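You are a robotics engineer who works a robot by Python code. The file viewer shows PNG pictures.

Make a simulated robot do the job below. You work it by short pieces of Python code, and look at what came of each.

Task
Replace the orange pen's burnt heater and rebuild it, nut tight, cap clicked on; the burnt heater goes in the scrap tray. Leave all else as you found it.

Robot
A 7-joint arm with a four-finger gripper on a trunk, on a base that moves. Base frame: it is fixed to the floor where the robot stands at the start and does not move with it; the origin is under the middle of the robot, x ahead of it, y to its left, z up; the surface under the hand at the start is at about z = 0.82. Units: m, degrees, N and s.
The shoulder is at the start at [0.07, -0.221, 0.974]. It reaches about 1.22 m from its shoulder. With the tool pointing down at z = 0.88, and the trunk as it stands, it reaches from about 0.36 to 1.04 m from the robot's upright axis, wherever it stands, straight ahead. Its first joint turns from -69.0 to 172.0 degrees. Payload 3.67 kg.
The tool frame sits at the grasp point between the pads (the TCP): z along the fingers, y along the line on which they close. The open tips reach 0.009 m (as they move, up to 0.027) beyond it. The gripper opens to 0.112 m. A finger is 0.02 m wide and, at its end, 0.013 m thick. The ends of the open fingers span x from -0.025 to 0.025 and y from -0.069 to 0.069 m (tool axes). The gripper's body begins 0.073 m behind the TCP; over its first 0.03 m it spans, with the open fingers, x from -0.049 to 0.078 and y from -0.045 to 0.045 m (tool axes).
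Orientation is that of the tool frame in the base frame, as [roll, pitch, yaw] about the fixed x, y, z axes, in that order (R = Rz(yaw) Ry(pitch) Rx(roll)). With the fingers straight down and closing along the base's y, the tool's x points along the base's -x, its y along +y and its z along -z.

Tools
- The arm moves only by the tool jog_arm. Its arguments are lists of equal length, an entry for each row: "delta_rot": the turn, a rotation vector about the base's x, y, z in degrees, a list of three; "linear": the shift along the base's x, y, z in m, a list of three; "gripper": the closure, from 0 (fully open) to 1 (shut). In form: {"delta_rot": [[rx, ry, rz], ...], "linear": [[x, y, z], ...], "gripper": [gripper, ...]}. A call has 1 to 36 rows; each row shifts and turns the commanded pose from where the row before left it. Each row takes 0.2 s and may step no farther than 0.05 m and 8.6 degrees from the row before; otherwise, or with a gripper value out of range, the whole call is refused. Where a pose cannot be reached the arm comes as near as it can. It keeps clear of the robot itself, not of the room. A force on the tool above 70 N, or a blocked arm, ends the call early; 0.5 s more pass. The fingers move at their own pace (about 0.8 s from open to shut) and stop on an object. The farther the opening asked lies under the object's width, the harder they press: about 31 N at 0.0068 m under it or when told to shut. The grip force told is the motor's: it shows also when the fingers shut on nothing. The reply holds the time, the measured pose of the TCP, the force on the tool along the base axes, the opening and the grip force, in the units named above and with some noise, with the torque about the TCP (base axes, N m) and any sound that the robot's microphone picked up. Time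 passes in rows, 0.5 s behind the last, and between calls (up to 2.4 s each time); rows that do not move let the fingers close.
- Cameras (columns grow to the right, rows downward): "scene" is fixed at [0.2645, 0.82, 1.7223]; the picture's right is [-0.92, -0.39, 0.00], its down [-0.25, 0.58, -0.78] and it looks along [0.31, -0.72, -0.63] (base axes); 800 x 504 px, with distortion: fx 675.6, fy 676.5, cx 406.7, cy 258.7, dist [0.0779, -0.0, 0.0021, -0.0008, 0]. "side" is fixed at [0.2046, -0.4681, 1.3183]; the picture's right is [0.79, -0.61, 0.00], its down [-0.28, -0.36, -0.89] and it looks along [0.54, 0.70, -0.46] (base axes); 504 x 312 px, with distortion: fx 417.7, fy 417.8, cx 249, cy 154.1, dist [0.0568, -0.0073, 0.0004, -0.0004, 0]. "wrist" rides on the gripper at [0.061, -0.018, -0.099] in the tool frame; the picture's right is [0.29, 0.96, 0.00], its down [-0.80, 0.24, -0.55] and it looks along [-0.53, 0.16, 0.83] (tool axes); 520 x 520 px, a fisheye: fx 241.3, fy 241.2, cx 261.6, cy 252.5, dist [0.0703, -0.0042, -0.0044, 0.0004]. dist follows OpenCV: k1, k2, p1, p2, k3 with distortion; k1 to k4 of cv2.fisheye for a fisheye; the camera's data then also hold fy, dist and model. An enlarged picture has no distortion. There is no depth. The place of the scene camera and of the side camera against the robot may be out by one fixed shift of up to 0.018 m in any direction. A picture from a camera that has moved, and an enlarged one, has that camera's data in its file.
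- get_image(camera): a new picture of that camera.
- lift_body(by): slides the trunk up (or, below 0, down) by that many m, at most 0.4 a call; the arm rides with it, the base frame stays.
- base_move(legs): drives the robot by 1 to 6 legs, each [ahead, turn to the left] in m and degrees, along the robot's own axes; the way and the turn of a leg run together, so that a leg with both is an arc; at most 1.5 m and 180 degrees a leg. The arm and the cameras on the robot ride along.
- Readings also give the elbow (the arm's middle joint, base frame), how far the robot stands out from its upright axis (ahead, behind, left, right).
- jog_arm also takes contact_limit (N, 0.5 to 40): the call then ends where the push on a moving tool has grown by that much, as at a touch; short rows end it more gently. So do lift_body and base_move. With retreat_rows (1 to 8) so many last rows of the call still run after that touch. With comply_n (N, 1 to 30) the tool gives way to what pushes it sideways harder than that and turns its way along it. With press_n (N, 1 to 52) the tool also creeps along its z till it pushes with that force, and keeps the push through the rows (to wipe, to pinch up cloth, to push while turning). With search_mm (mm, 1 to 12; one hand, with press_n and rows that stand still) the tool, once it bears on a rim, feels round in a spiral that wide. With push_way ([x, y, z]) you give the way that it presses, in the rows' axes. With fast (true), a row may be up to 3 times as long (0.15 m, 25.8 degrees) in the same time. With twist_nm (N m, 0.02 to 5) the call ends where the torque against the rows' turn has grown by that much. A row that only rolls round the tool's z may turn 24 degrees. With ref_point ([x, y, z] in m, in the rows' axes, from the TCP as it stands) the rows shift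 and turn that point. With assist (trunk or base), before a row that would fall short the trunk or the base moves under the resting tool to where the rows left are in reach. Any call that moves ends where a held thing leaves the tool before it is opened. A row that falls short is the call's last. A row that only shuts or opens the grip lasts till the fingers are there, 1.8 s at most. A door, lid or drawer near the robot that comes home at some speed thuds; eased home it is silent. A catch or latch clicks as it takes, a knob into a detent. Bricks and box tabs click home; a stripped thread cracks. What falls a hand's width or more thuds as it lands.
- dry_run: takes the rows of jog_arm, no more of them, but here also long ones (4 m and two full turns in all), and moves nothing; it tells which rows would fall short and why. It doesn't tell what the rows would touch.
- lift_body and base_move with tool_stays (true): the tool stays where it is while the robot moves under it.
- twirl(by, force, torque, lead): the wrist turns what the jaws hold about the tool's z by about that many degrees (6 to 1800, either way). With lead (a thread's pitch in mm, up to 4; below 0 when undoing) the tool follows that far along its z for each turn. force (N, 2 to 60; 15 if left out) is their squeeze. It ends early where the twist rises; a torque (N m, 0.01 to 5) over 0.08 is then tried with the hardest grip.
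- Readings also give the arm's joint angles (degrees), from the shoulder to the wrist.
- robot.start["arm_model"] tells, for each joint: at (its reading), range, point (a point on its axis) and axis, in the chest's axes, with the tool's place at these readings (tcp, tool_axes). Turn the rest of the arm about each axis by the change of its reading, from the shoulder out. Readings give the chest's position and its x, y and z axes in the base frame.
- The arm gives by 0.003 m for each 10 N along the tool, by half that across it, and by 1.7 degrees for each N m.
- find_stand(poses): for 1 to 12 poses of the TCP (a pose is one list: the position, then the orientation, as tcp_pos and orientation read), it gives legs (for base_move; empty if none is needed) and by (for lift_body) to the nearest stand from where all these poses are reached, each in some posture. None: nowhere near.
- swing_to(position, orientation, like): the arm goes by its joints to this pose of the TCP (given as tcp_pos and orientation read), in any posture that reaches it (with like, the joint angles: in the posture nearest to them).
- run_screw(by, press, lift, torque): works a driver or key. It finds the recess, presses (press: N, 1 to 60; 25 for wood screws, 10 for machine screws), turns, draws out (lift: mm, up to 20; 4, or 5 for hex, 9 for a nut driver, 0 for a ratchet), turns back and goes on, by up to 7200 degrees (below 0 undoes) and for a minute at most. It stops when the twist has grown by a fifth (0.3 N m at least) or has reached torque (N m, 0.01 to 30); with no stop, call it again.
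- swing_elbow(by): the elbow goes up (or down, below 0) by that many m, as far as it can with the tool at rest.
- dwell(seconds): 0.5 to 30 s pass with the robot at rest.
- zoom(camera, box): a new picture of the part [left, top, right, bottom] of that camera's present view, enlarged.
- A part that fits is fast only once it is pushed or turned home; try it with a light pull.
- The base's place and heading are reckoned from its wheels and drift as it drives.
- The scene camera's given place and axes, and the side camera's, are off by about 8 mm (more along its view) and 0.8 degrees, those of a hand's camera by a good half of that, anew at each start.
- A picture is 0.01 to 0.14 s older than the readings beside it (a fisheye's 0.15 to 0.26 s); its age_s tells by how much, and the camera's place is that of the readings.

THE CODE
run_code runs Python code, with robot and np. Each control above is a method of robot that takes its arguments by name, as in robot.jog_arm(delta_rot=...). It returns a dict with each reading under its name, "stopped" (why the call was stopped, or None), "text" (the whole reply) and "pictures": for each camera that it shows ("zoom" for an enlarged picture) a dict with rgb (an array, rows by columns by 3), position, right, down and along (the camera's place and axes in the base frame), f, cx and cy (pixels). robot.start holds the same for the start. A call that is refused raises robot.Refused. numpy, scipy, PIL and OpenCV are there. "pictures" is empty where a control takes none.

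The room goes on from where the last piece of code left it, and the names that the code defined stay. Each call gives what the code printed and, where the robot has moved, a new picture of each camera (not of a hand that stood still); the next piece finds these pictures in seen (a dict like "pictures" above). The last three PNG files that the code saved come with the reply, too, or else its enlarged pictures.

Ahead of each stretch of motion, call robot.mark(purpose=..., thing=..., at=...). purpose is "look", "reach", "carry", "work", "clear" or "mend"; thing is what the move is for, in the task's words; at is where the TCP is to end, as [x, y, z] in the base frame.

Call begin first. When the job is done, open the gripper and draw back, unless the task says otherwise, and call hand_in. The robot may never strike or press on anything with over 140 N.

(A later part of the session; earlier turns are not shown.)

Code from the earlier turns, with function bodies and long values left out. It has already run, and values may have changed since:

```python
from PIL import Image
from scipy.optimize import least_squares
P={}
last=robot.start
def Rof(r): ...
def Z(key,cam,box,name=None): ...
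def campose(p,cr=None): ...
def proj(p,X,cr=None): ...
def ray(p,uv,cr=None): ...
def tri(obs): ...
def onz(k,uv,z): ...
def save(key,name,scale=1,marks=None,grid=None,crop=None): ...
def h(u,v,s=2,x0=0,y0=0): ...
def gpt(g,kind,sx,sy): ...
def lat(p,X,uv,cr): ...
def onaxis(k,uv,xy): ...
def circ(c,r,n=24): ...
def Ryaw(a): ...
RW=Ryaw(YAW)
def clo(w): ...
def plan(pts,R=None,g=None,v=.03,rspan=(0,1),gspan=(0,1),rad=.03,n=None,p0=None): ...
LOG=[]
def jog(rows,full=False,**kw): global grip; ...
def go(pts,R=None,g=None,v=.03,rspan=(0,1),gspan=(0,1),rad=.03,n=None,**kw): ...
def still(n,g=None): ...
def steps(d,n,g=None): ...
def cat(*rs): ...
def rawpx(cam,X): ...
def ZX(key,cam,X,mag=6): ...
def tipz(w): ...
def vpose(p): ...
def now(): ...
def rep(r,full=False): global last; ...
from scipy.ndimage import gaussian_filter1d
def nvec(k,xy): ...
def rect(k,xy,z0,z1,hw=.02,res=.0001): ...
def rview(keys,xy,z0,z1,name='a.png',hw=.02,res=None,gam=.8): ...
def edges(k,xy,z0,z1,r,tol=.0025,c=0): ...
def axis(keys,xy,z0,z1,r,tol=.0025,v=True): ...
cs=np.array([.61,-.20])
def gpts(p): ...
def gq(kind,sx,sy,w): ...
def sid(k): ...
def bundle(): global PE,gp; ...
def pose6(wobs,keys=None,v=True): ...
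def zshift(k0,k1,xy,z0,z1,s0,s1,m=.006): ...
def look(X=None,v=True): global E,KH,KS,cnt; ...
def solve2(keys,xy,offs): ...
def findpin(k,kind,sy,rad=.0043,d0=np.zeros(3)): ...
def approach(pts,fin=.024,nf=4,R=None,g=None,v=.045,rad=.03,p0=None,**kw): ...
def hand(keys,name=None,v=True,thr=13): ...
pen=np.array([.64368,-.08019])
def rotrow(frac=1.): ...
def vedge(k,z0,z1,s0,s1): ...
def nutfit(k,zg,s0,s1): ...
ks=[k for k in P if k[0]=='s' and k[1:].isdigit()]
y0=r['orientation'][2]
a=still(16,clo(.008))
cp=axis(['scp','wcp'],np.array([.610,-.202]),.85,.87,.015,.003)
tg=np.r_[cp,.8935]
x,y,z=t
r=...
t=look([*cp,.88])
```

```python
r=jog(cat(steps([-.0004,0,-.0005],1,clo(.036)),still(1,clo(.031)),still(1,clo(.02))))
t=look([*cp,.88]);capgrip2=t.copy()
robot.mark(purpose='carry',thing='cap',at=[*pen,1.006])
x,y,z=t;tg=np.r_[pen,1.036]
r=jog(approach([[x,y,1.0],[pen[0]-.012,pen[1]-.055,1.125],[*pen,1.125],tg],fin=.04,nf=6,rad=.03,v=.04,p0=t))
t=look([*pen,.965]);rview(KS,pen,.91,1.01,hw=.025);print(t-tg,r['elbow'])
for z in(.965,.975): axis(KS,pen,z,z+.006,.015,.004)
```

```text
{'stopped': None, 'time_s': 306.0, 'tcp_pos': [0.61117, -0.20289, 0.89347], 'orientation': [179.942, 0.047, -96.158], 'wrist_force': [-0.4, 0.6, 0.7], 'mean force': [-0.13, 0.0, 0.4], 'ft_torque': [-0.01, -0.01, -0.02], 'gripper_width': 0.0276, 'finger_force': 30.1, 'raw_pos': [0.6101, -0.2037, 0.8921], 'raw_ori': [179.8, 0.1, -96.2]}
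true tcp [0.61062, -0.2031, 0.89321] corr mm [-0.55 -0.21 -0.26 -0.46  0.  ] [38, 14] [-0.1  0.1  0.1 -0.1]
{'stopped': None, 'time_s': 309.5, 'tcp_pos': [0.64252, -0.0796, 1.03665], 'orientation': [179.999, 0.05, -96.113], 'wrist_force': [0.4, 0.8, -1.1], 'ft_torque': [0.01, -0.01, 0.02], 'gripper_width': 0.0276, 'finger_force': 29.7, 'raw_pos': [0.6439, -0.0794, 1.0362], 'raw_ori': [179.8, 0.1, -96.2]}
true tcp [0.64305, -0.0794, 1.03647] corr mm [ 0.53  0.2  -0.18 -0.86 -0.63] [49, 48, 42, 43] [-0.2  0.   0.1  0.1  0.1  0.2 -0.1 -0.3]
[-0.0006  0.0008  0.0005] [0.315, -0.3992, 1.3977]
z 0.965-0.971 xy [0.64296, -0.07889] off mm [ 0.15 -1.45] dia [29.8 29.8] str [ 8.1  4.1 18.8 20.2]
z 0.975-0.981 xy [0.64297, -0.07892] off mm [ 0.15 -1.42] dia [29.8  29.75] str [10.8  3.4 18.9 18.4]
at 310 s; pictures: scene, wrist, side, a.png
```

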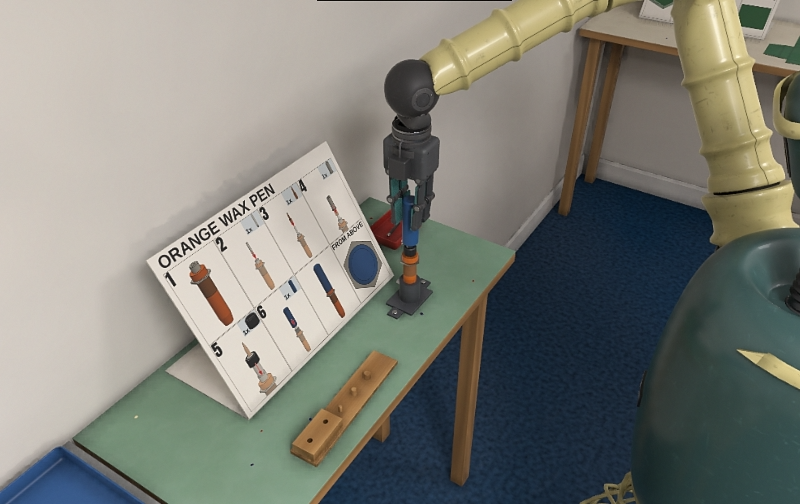

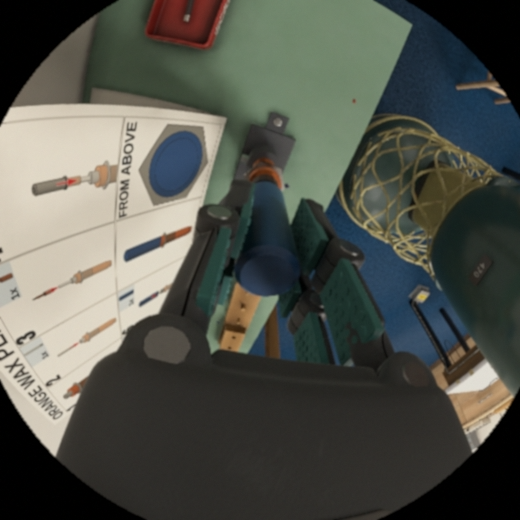

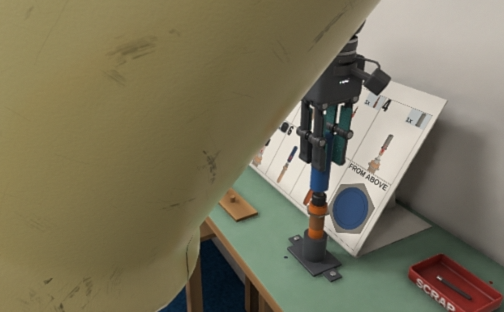

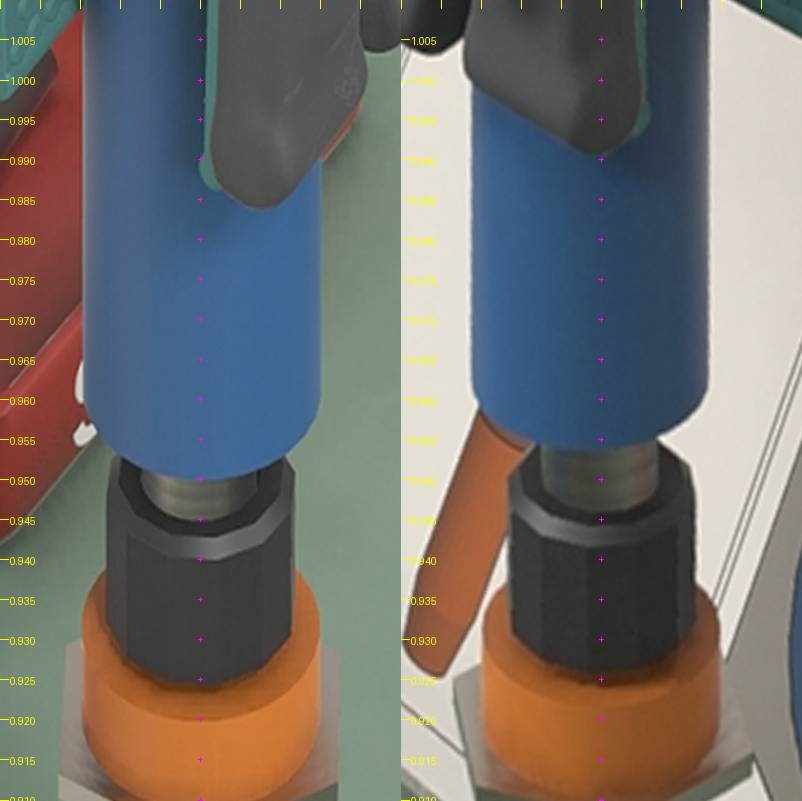

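```python
r=jog(cat(steps([.0006,-.001,-.004],1),steps([0,0,-.021],7),steps([0,0,-.008],5)),contact_limit=5)
t=look([*pen,.95]);rview(KS,pen,.9,.98,hw=.022);print(t-tg)
for z in(.94,.948): axis(KS,pen,z,z+.005,.015,.002)
```

```text
{'stopped': "stopped in row 13: the force on the tool changed by as much as was asked; the commanded pose now lies on the row's line, as far along as the tool got", 'time_s': 312.7, 'tcp_pos': [0.64333, -0.08092, 1.00749], 'orientation': [-179.999, 0.088, -96.203], 'wrist_force': [0.1, -2.0, 1.8], 'ft_torque': [-0.06, 0.02, 0.04], 'gripper_width': 0.0276, 'finger_force': 30.0, 'stopped in row 13': "the force on the tool changed by as much as was asked; the commanded pose now lies on the row's line, as far along as the tool got", 'raw_pos': [0.644, -0.0796, 1.006], 'raw_ori': [179.8, 0.0, -96.2]}
true tcp [0.64376, -0.07997, 1.00692] corr mm [ 0.43  0.95 -0.57 -0.81 -0.72] [48, 48, 40, 37] [-0.1  0.   0.1  0.1  0.1  0.1 -0.1 -0.1]
[ 0.0001  0.0002 -0.0291]
z 0.940-0.945 xy [0.64348, -0.07967] off mm [-0.02 -0.52] dia [29.45 29.95] str [ 2.8  4.8  5.8 21.6]
z 0.948-0.953 xy [0.64367, -0.07947] off mm [-0.27 -0.55] dia [29.85 30.  ] str [ 5.1  4.6  5.9 20.8]
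at 313 s; pictures: scene, wrist, side, a.png
```

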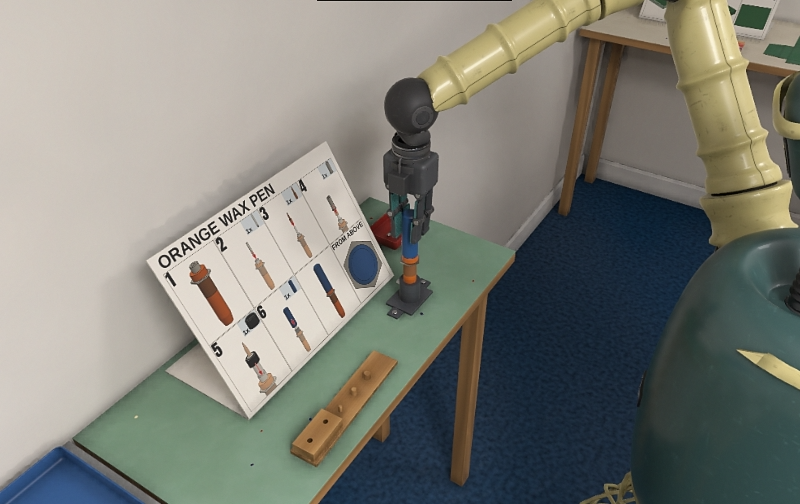

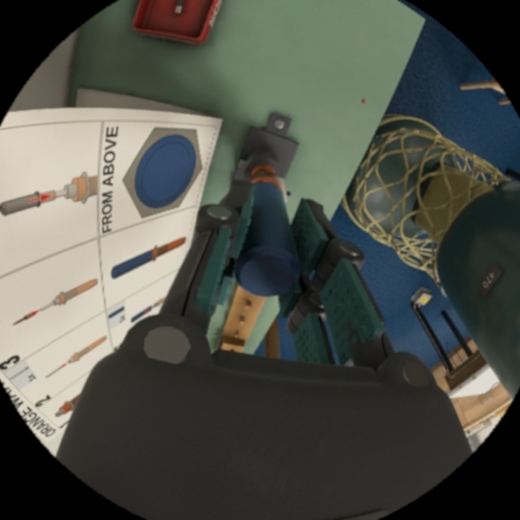

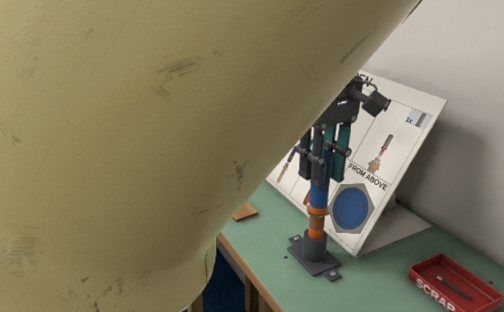

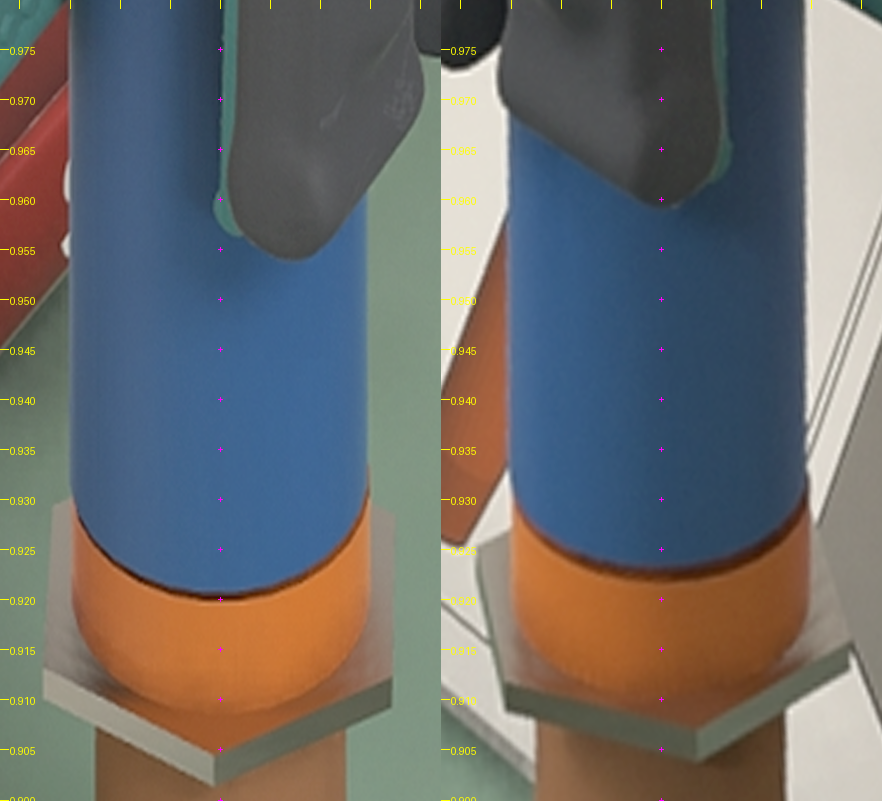

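```python
robot.mark(purpose='work',thing='cap',at=[*pen,1.0055])
r=jog(cat(steps([0,-.0006,-.0005],1),steps([0,0,-.007],7)),contact_limit=20)
t=look([*pen,.95]);rview(KS,pen,.9,.98,hw=.022);print(t-tg)
```

```text
{'stopped': None, 'time_s': 314.5, 'tcp_pos': [0.64267, -0.08122, 1.00614], 'orientation': [-179.973, 0.327, -96.159], 'wrist_force': [0.8, -0.5, 14.9], 'ft_torque': [0.02, 0.06, 0.01], 'gripper_width': 0.0276, 'finger_force': 29.9, 'heard': 'snap', 'raw_pos': [0.6438, -0.0804, 1.0044], 'raw_ori': [-180.0, 0.1, -96.2]}
true tcp [0.64364, -0.08061, 1.00577] corr mm [ 0.97  0.61 -0.37 -0.8  -0.66] [49, 47, 39, 37] [-0.1  0.1  0.1  0.1  0.1  0.1 -0.1 -0.2]
[-0.     -0.0004 -0.0302]
at 315 s; pictures: scene, wrist, side, a.png
```

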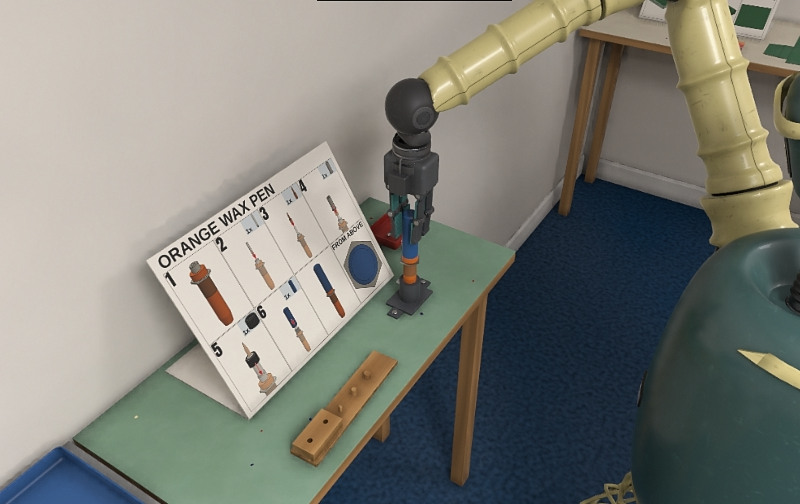

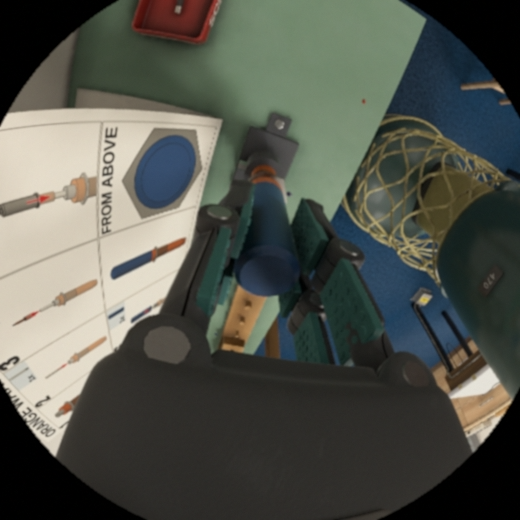

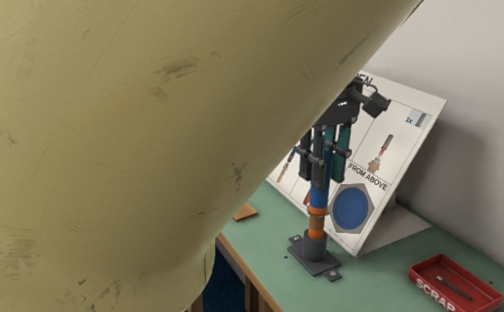

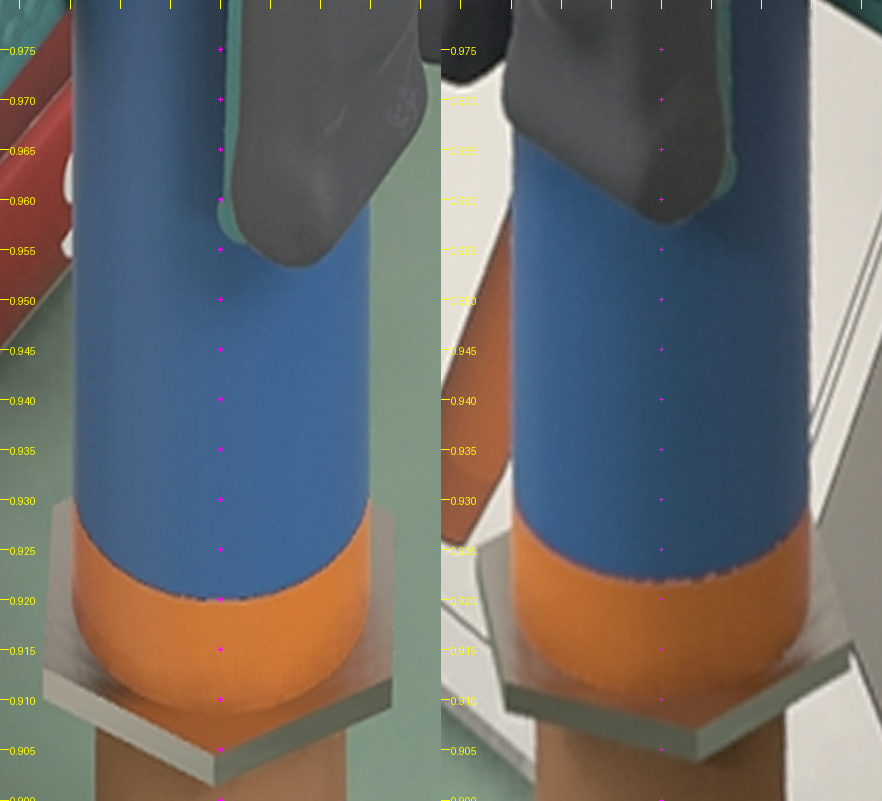

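```python
r=jog(cat(steps([0,0,.004],3),still(2)))
fz=r['mean force'][2];dz=float(np.clip((fz+2)*.0003,0,.002));print(dz)
r=jog(cat(steps([0,0,dz],2),still(2)))
t=look([*pen,.95]);rview(KS,pen,.9,.98,hw=.022)
```

```text
{'stopped': None, 'time_s': 315.6, 'tcp_pos': [0.64273, -0.08115, 1.00617], 'orientation': [179.94, 0.238, -96.18], 'wrist_force': [-2.3, -1.6, 10.5], 'mean force': [-2.63, -1.74, 9.74], 'ft_torque': [-0.03, 0.02, -0.05], 'gripper_width': 0.0276, 'finger_force': 30.7, 'raw_pos': [0.6439, -0.0803, 1.0044], 'raw_ori': [179.9, 0.0, -96.2]}
0.002
{'stopped': None, 'time_s': 316.5, 'tcp_pos': [0.64281, -0.08129, 1.00618], 'orientation': [179.936, 0.336, -96.157], 'wrist_force': [-0.9, 3.0, 2.5], 'mean force': [-1.38, 3.17, 2.59], 'ft_torque': [0.04, 0.0, -0.06], 'gripper_width': 0.0276, 'finger_force': 30.4, 'raw_pos': [0.6439, -0.0805, 1.0044], 'raw_ori': [179.9, 0.1, -96.2]}
true tcp [0.64373, -0.08068, 1.00576] corr mm [ 0.92  0.61 -0.42 -0.89 -0.57] [49, 46, 39, 37] [-0.2  0.   0.2  0.2  0.1  0.2 -0.1 -0.3]
at 317 s; pictures: scene, wrist, side, a.png
```

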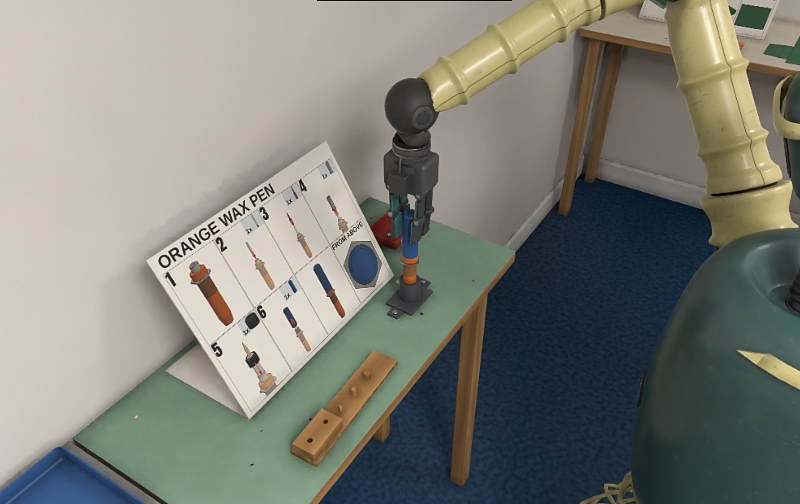

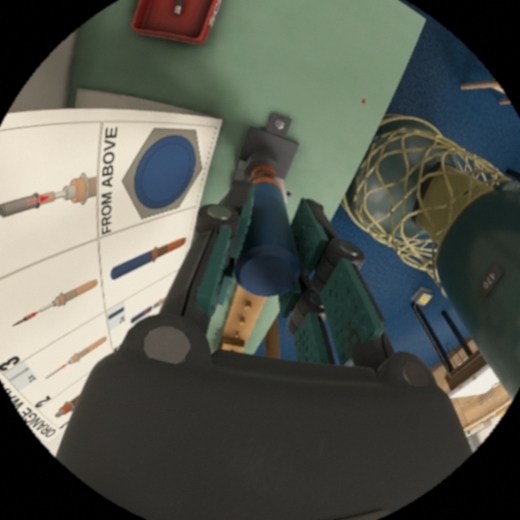

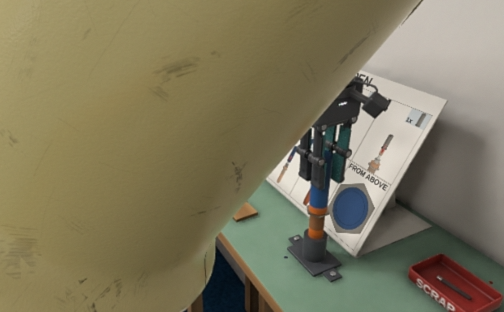

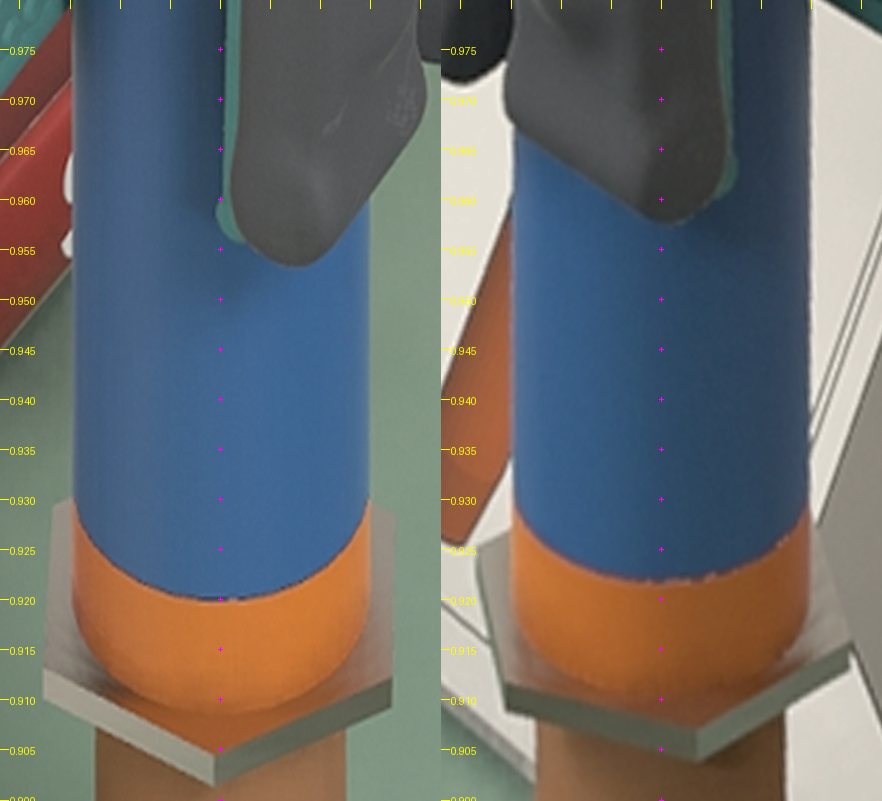

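```python
r=jog(cat(steps([-.0002,.0002,.0013],2),still(2)))
t=look([*pen,.95]);rview(KS,pen,.9,.98,hw=.022)
```

```text
{'stopped': None, 'time_s': 317.4, 'tcp_pos': [0.64267, -0.08129, 1.00616], 'orientation': [-179.99, 0.341, -96.183], 'wrist_force': [2.2, 2.8, -2.5], 'mean force': [2.02, 2.5, -2.22], 'ft_torque': [0.07, -0.1, -0.02], 'gripper_width': 0.0276, 'finger_force': 30.3, 'raw_pos': [0.6438, -0.0804, 1.0044], 'raw_ori': [-180.0, 0.1, -96.2]}
true tcp [0.64364, -0.08069, 1.00579] corr mm [ 0.97  0.6  -0.37 -0.8  -0.66] [49, 46, 39, 37] [-0.1  0.1  0.1  0.1  0.1  0.1 -0.1 -0.2]
at 317 s; pictures: scene, wrist, side, a.png
```

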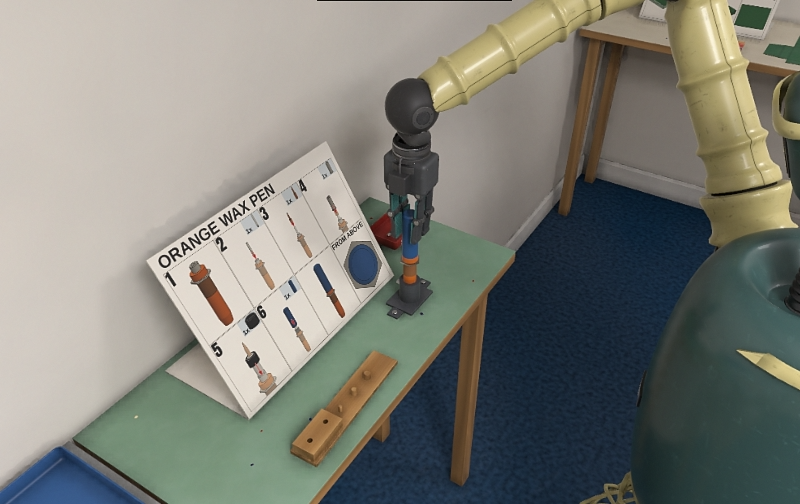

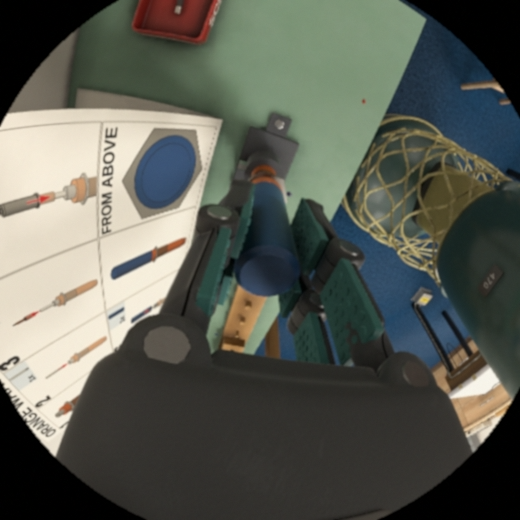

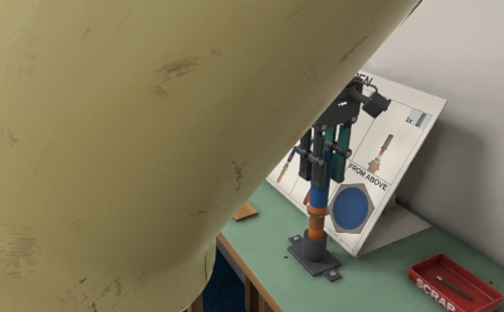

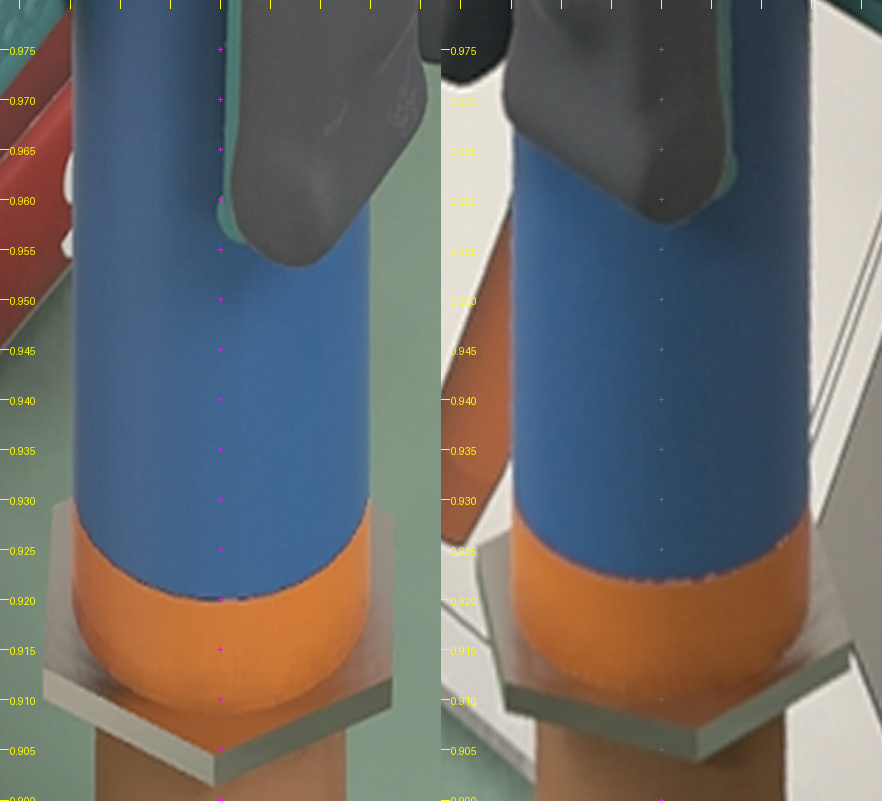

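```python
end=[.61,-.085,1.15]
robot.mark(purpose='clear',thing='cap',at=end)
r=jog(cat(steps([.0002,.0003,-.001],1),still(1,clo(.05))))
x,y,z=t
r=jog(plan([[x,y,1.09],end],None,0.,v=.035,rad=.03,gspan=(0,.8),p0=t))
ZX('sE','scene',[*pen,.97],7);ZX('dE','side',[*pen,.97],4);rview(['s0cap','sE','d0cap','dE'],pen,.9,1.035)
Z('sE2','scene',[280,340,410,470]);Z('sE1','scene',[350,195,480,325])
for a_,b_,n in(('S2','sE2','b.png'),('S1','sE1','c.png')): Image.fromarray(np.concatenate([P[a_]['rgb'][:,130:640],P[b_]['rgb'][:,130:640]],1).astype('uint8')).save(n)
print([(l['time_s'],l['heard']) for l in LOG if l.get('heard')])
```

```text
{'stopped': None, 'time_s': 318.1, 'tcp_pos': [0.64285, -0.07988, 1.00531], 'orientation': [-179.91, 0.41, -96.212], 'wrist_force': [0.7, -0.1, 0.2], 'ft_torque': [-0.01, 0.0, 0.01], 'gripper_width': 0.0506, 'finger_force': 0.1, 'raw_pos': [0.6428, -0.0809, 1.0051], 'raw_ori': [-180.0, 0.2, -96.2]}
{'stopped': None, 'time_s': 319.7, 'tcp_pos': [0.60815, -0.0851, 1.151], 'orientation': [-179.83, 0.053, -96.241], 'wrist_force': [0.2, -0.5, -0.7], 'ft_torque': [-0.02, -0.04, -0.02], 'gripper_width': 0.1118, 'finger_force': 0.1, 'raw_pos': [0.608, -0.0833, 1.1496], 'raw_ori': [-179.8, 0.0, -96.2]}
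[(6.0, 'pop'), (314.5, 'snap')]
at 320 s; pictures: scene, wrist, side, a.png, b.png, c.png
```

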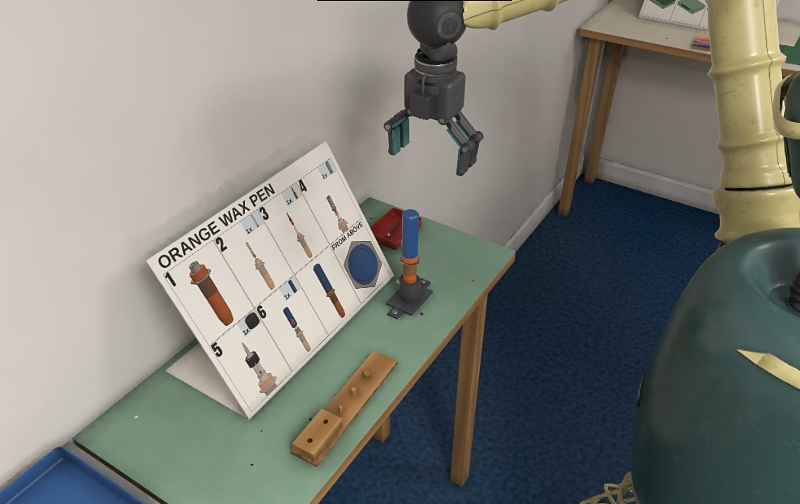

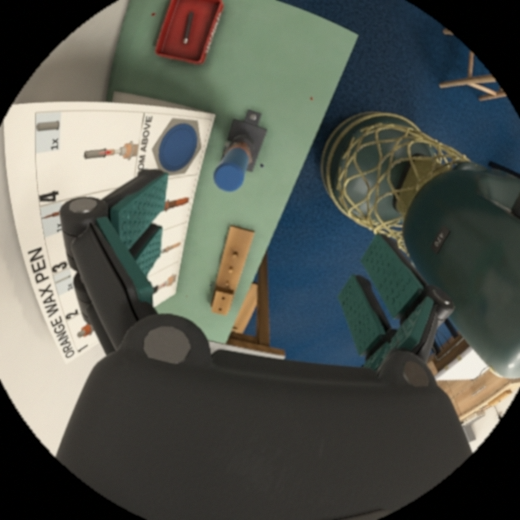

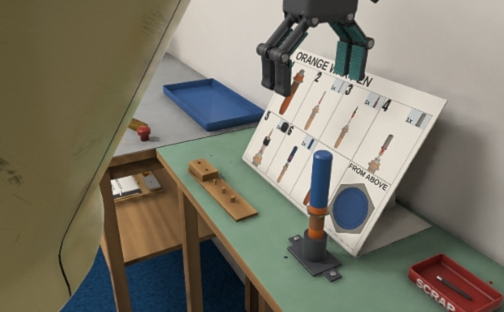

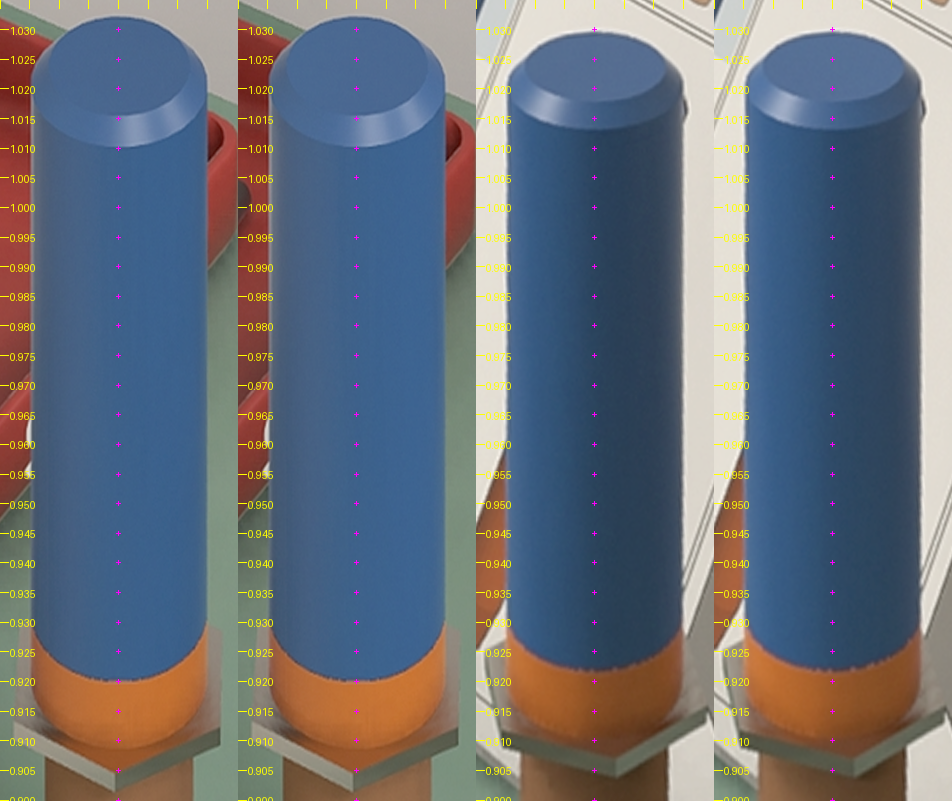

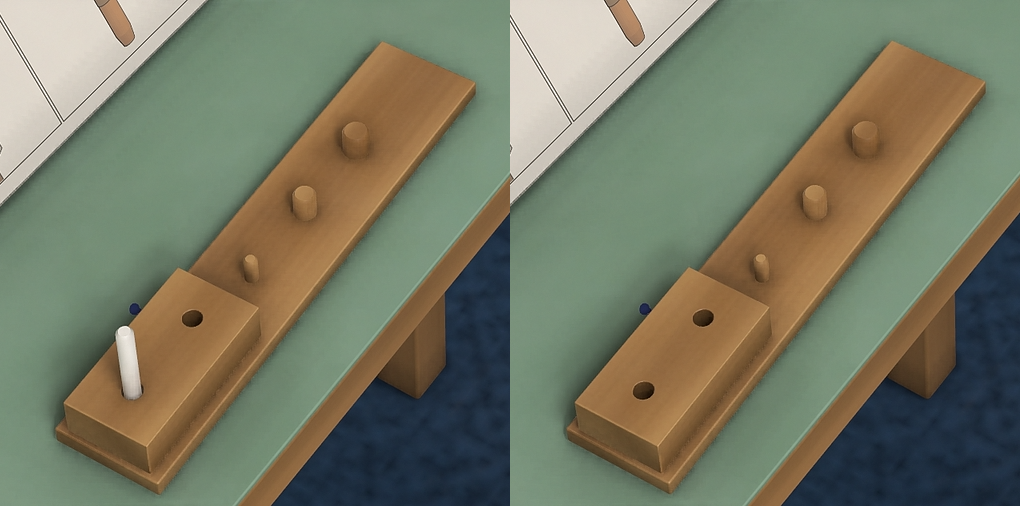

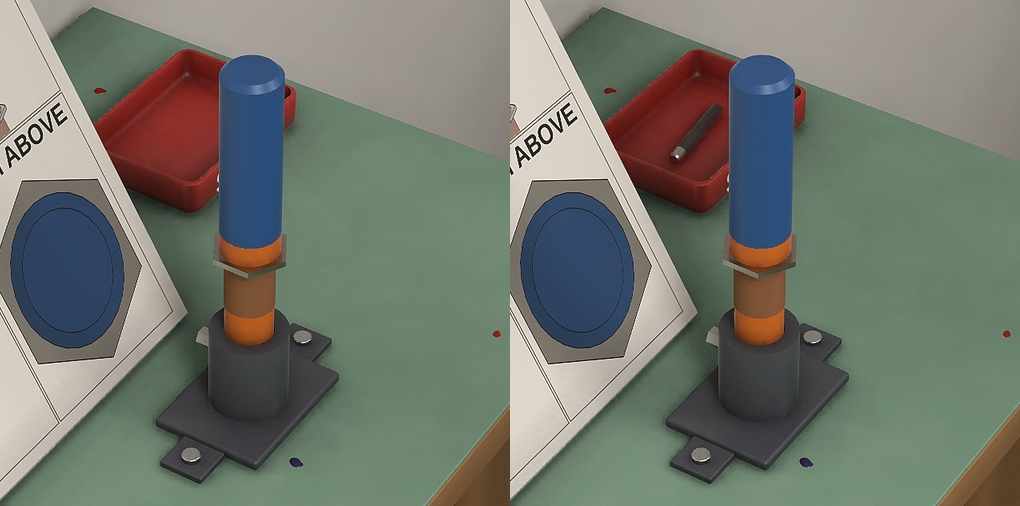

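Request:
hand_in()

```text
Handed in.
```

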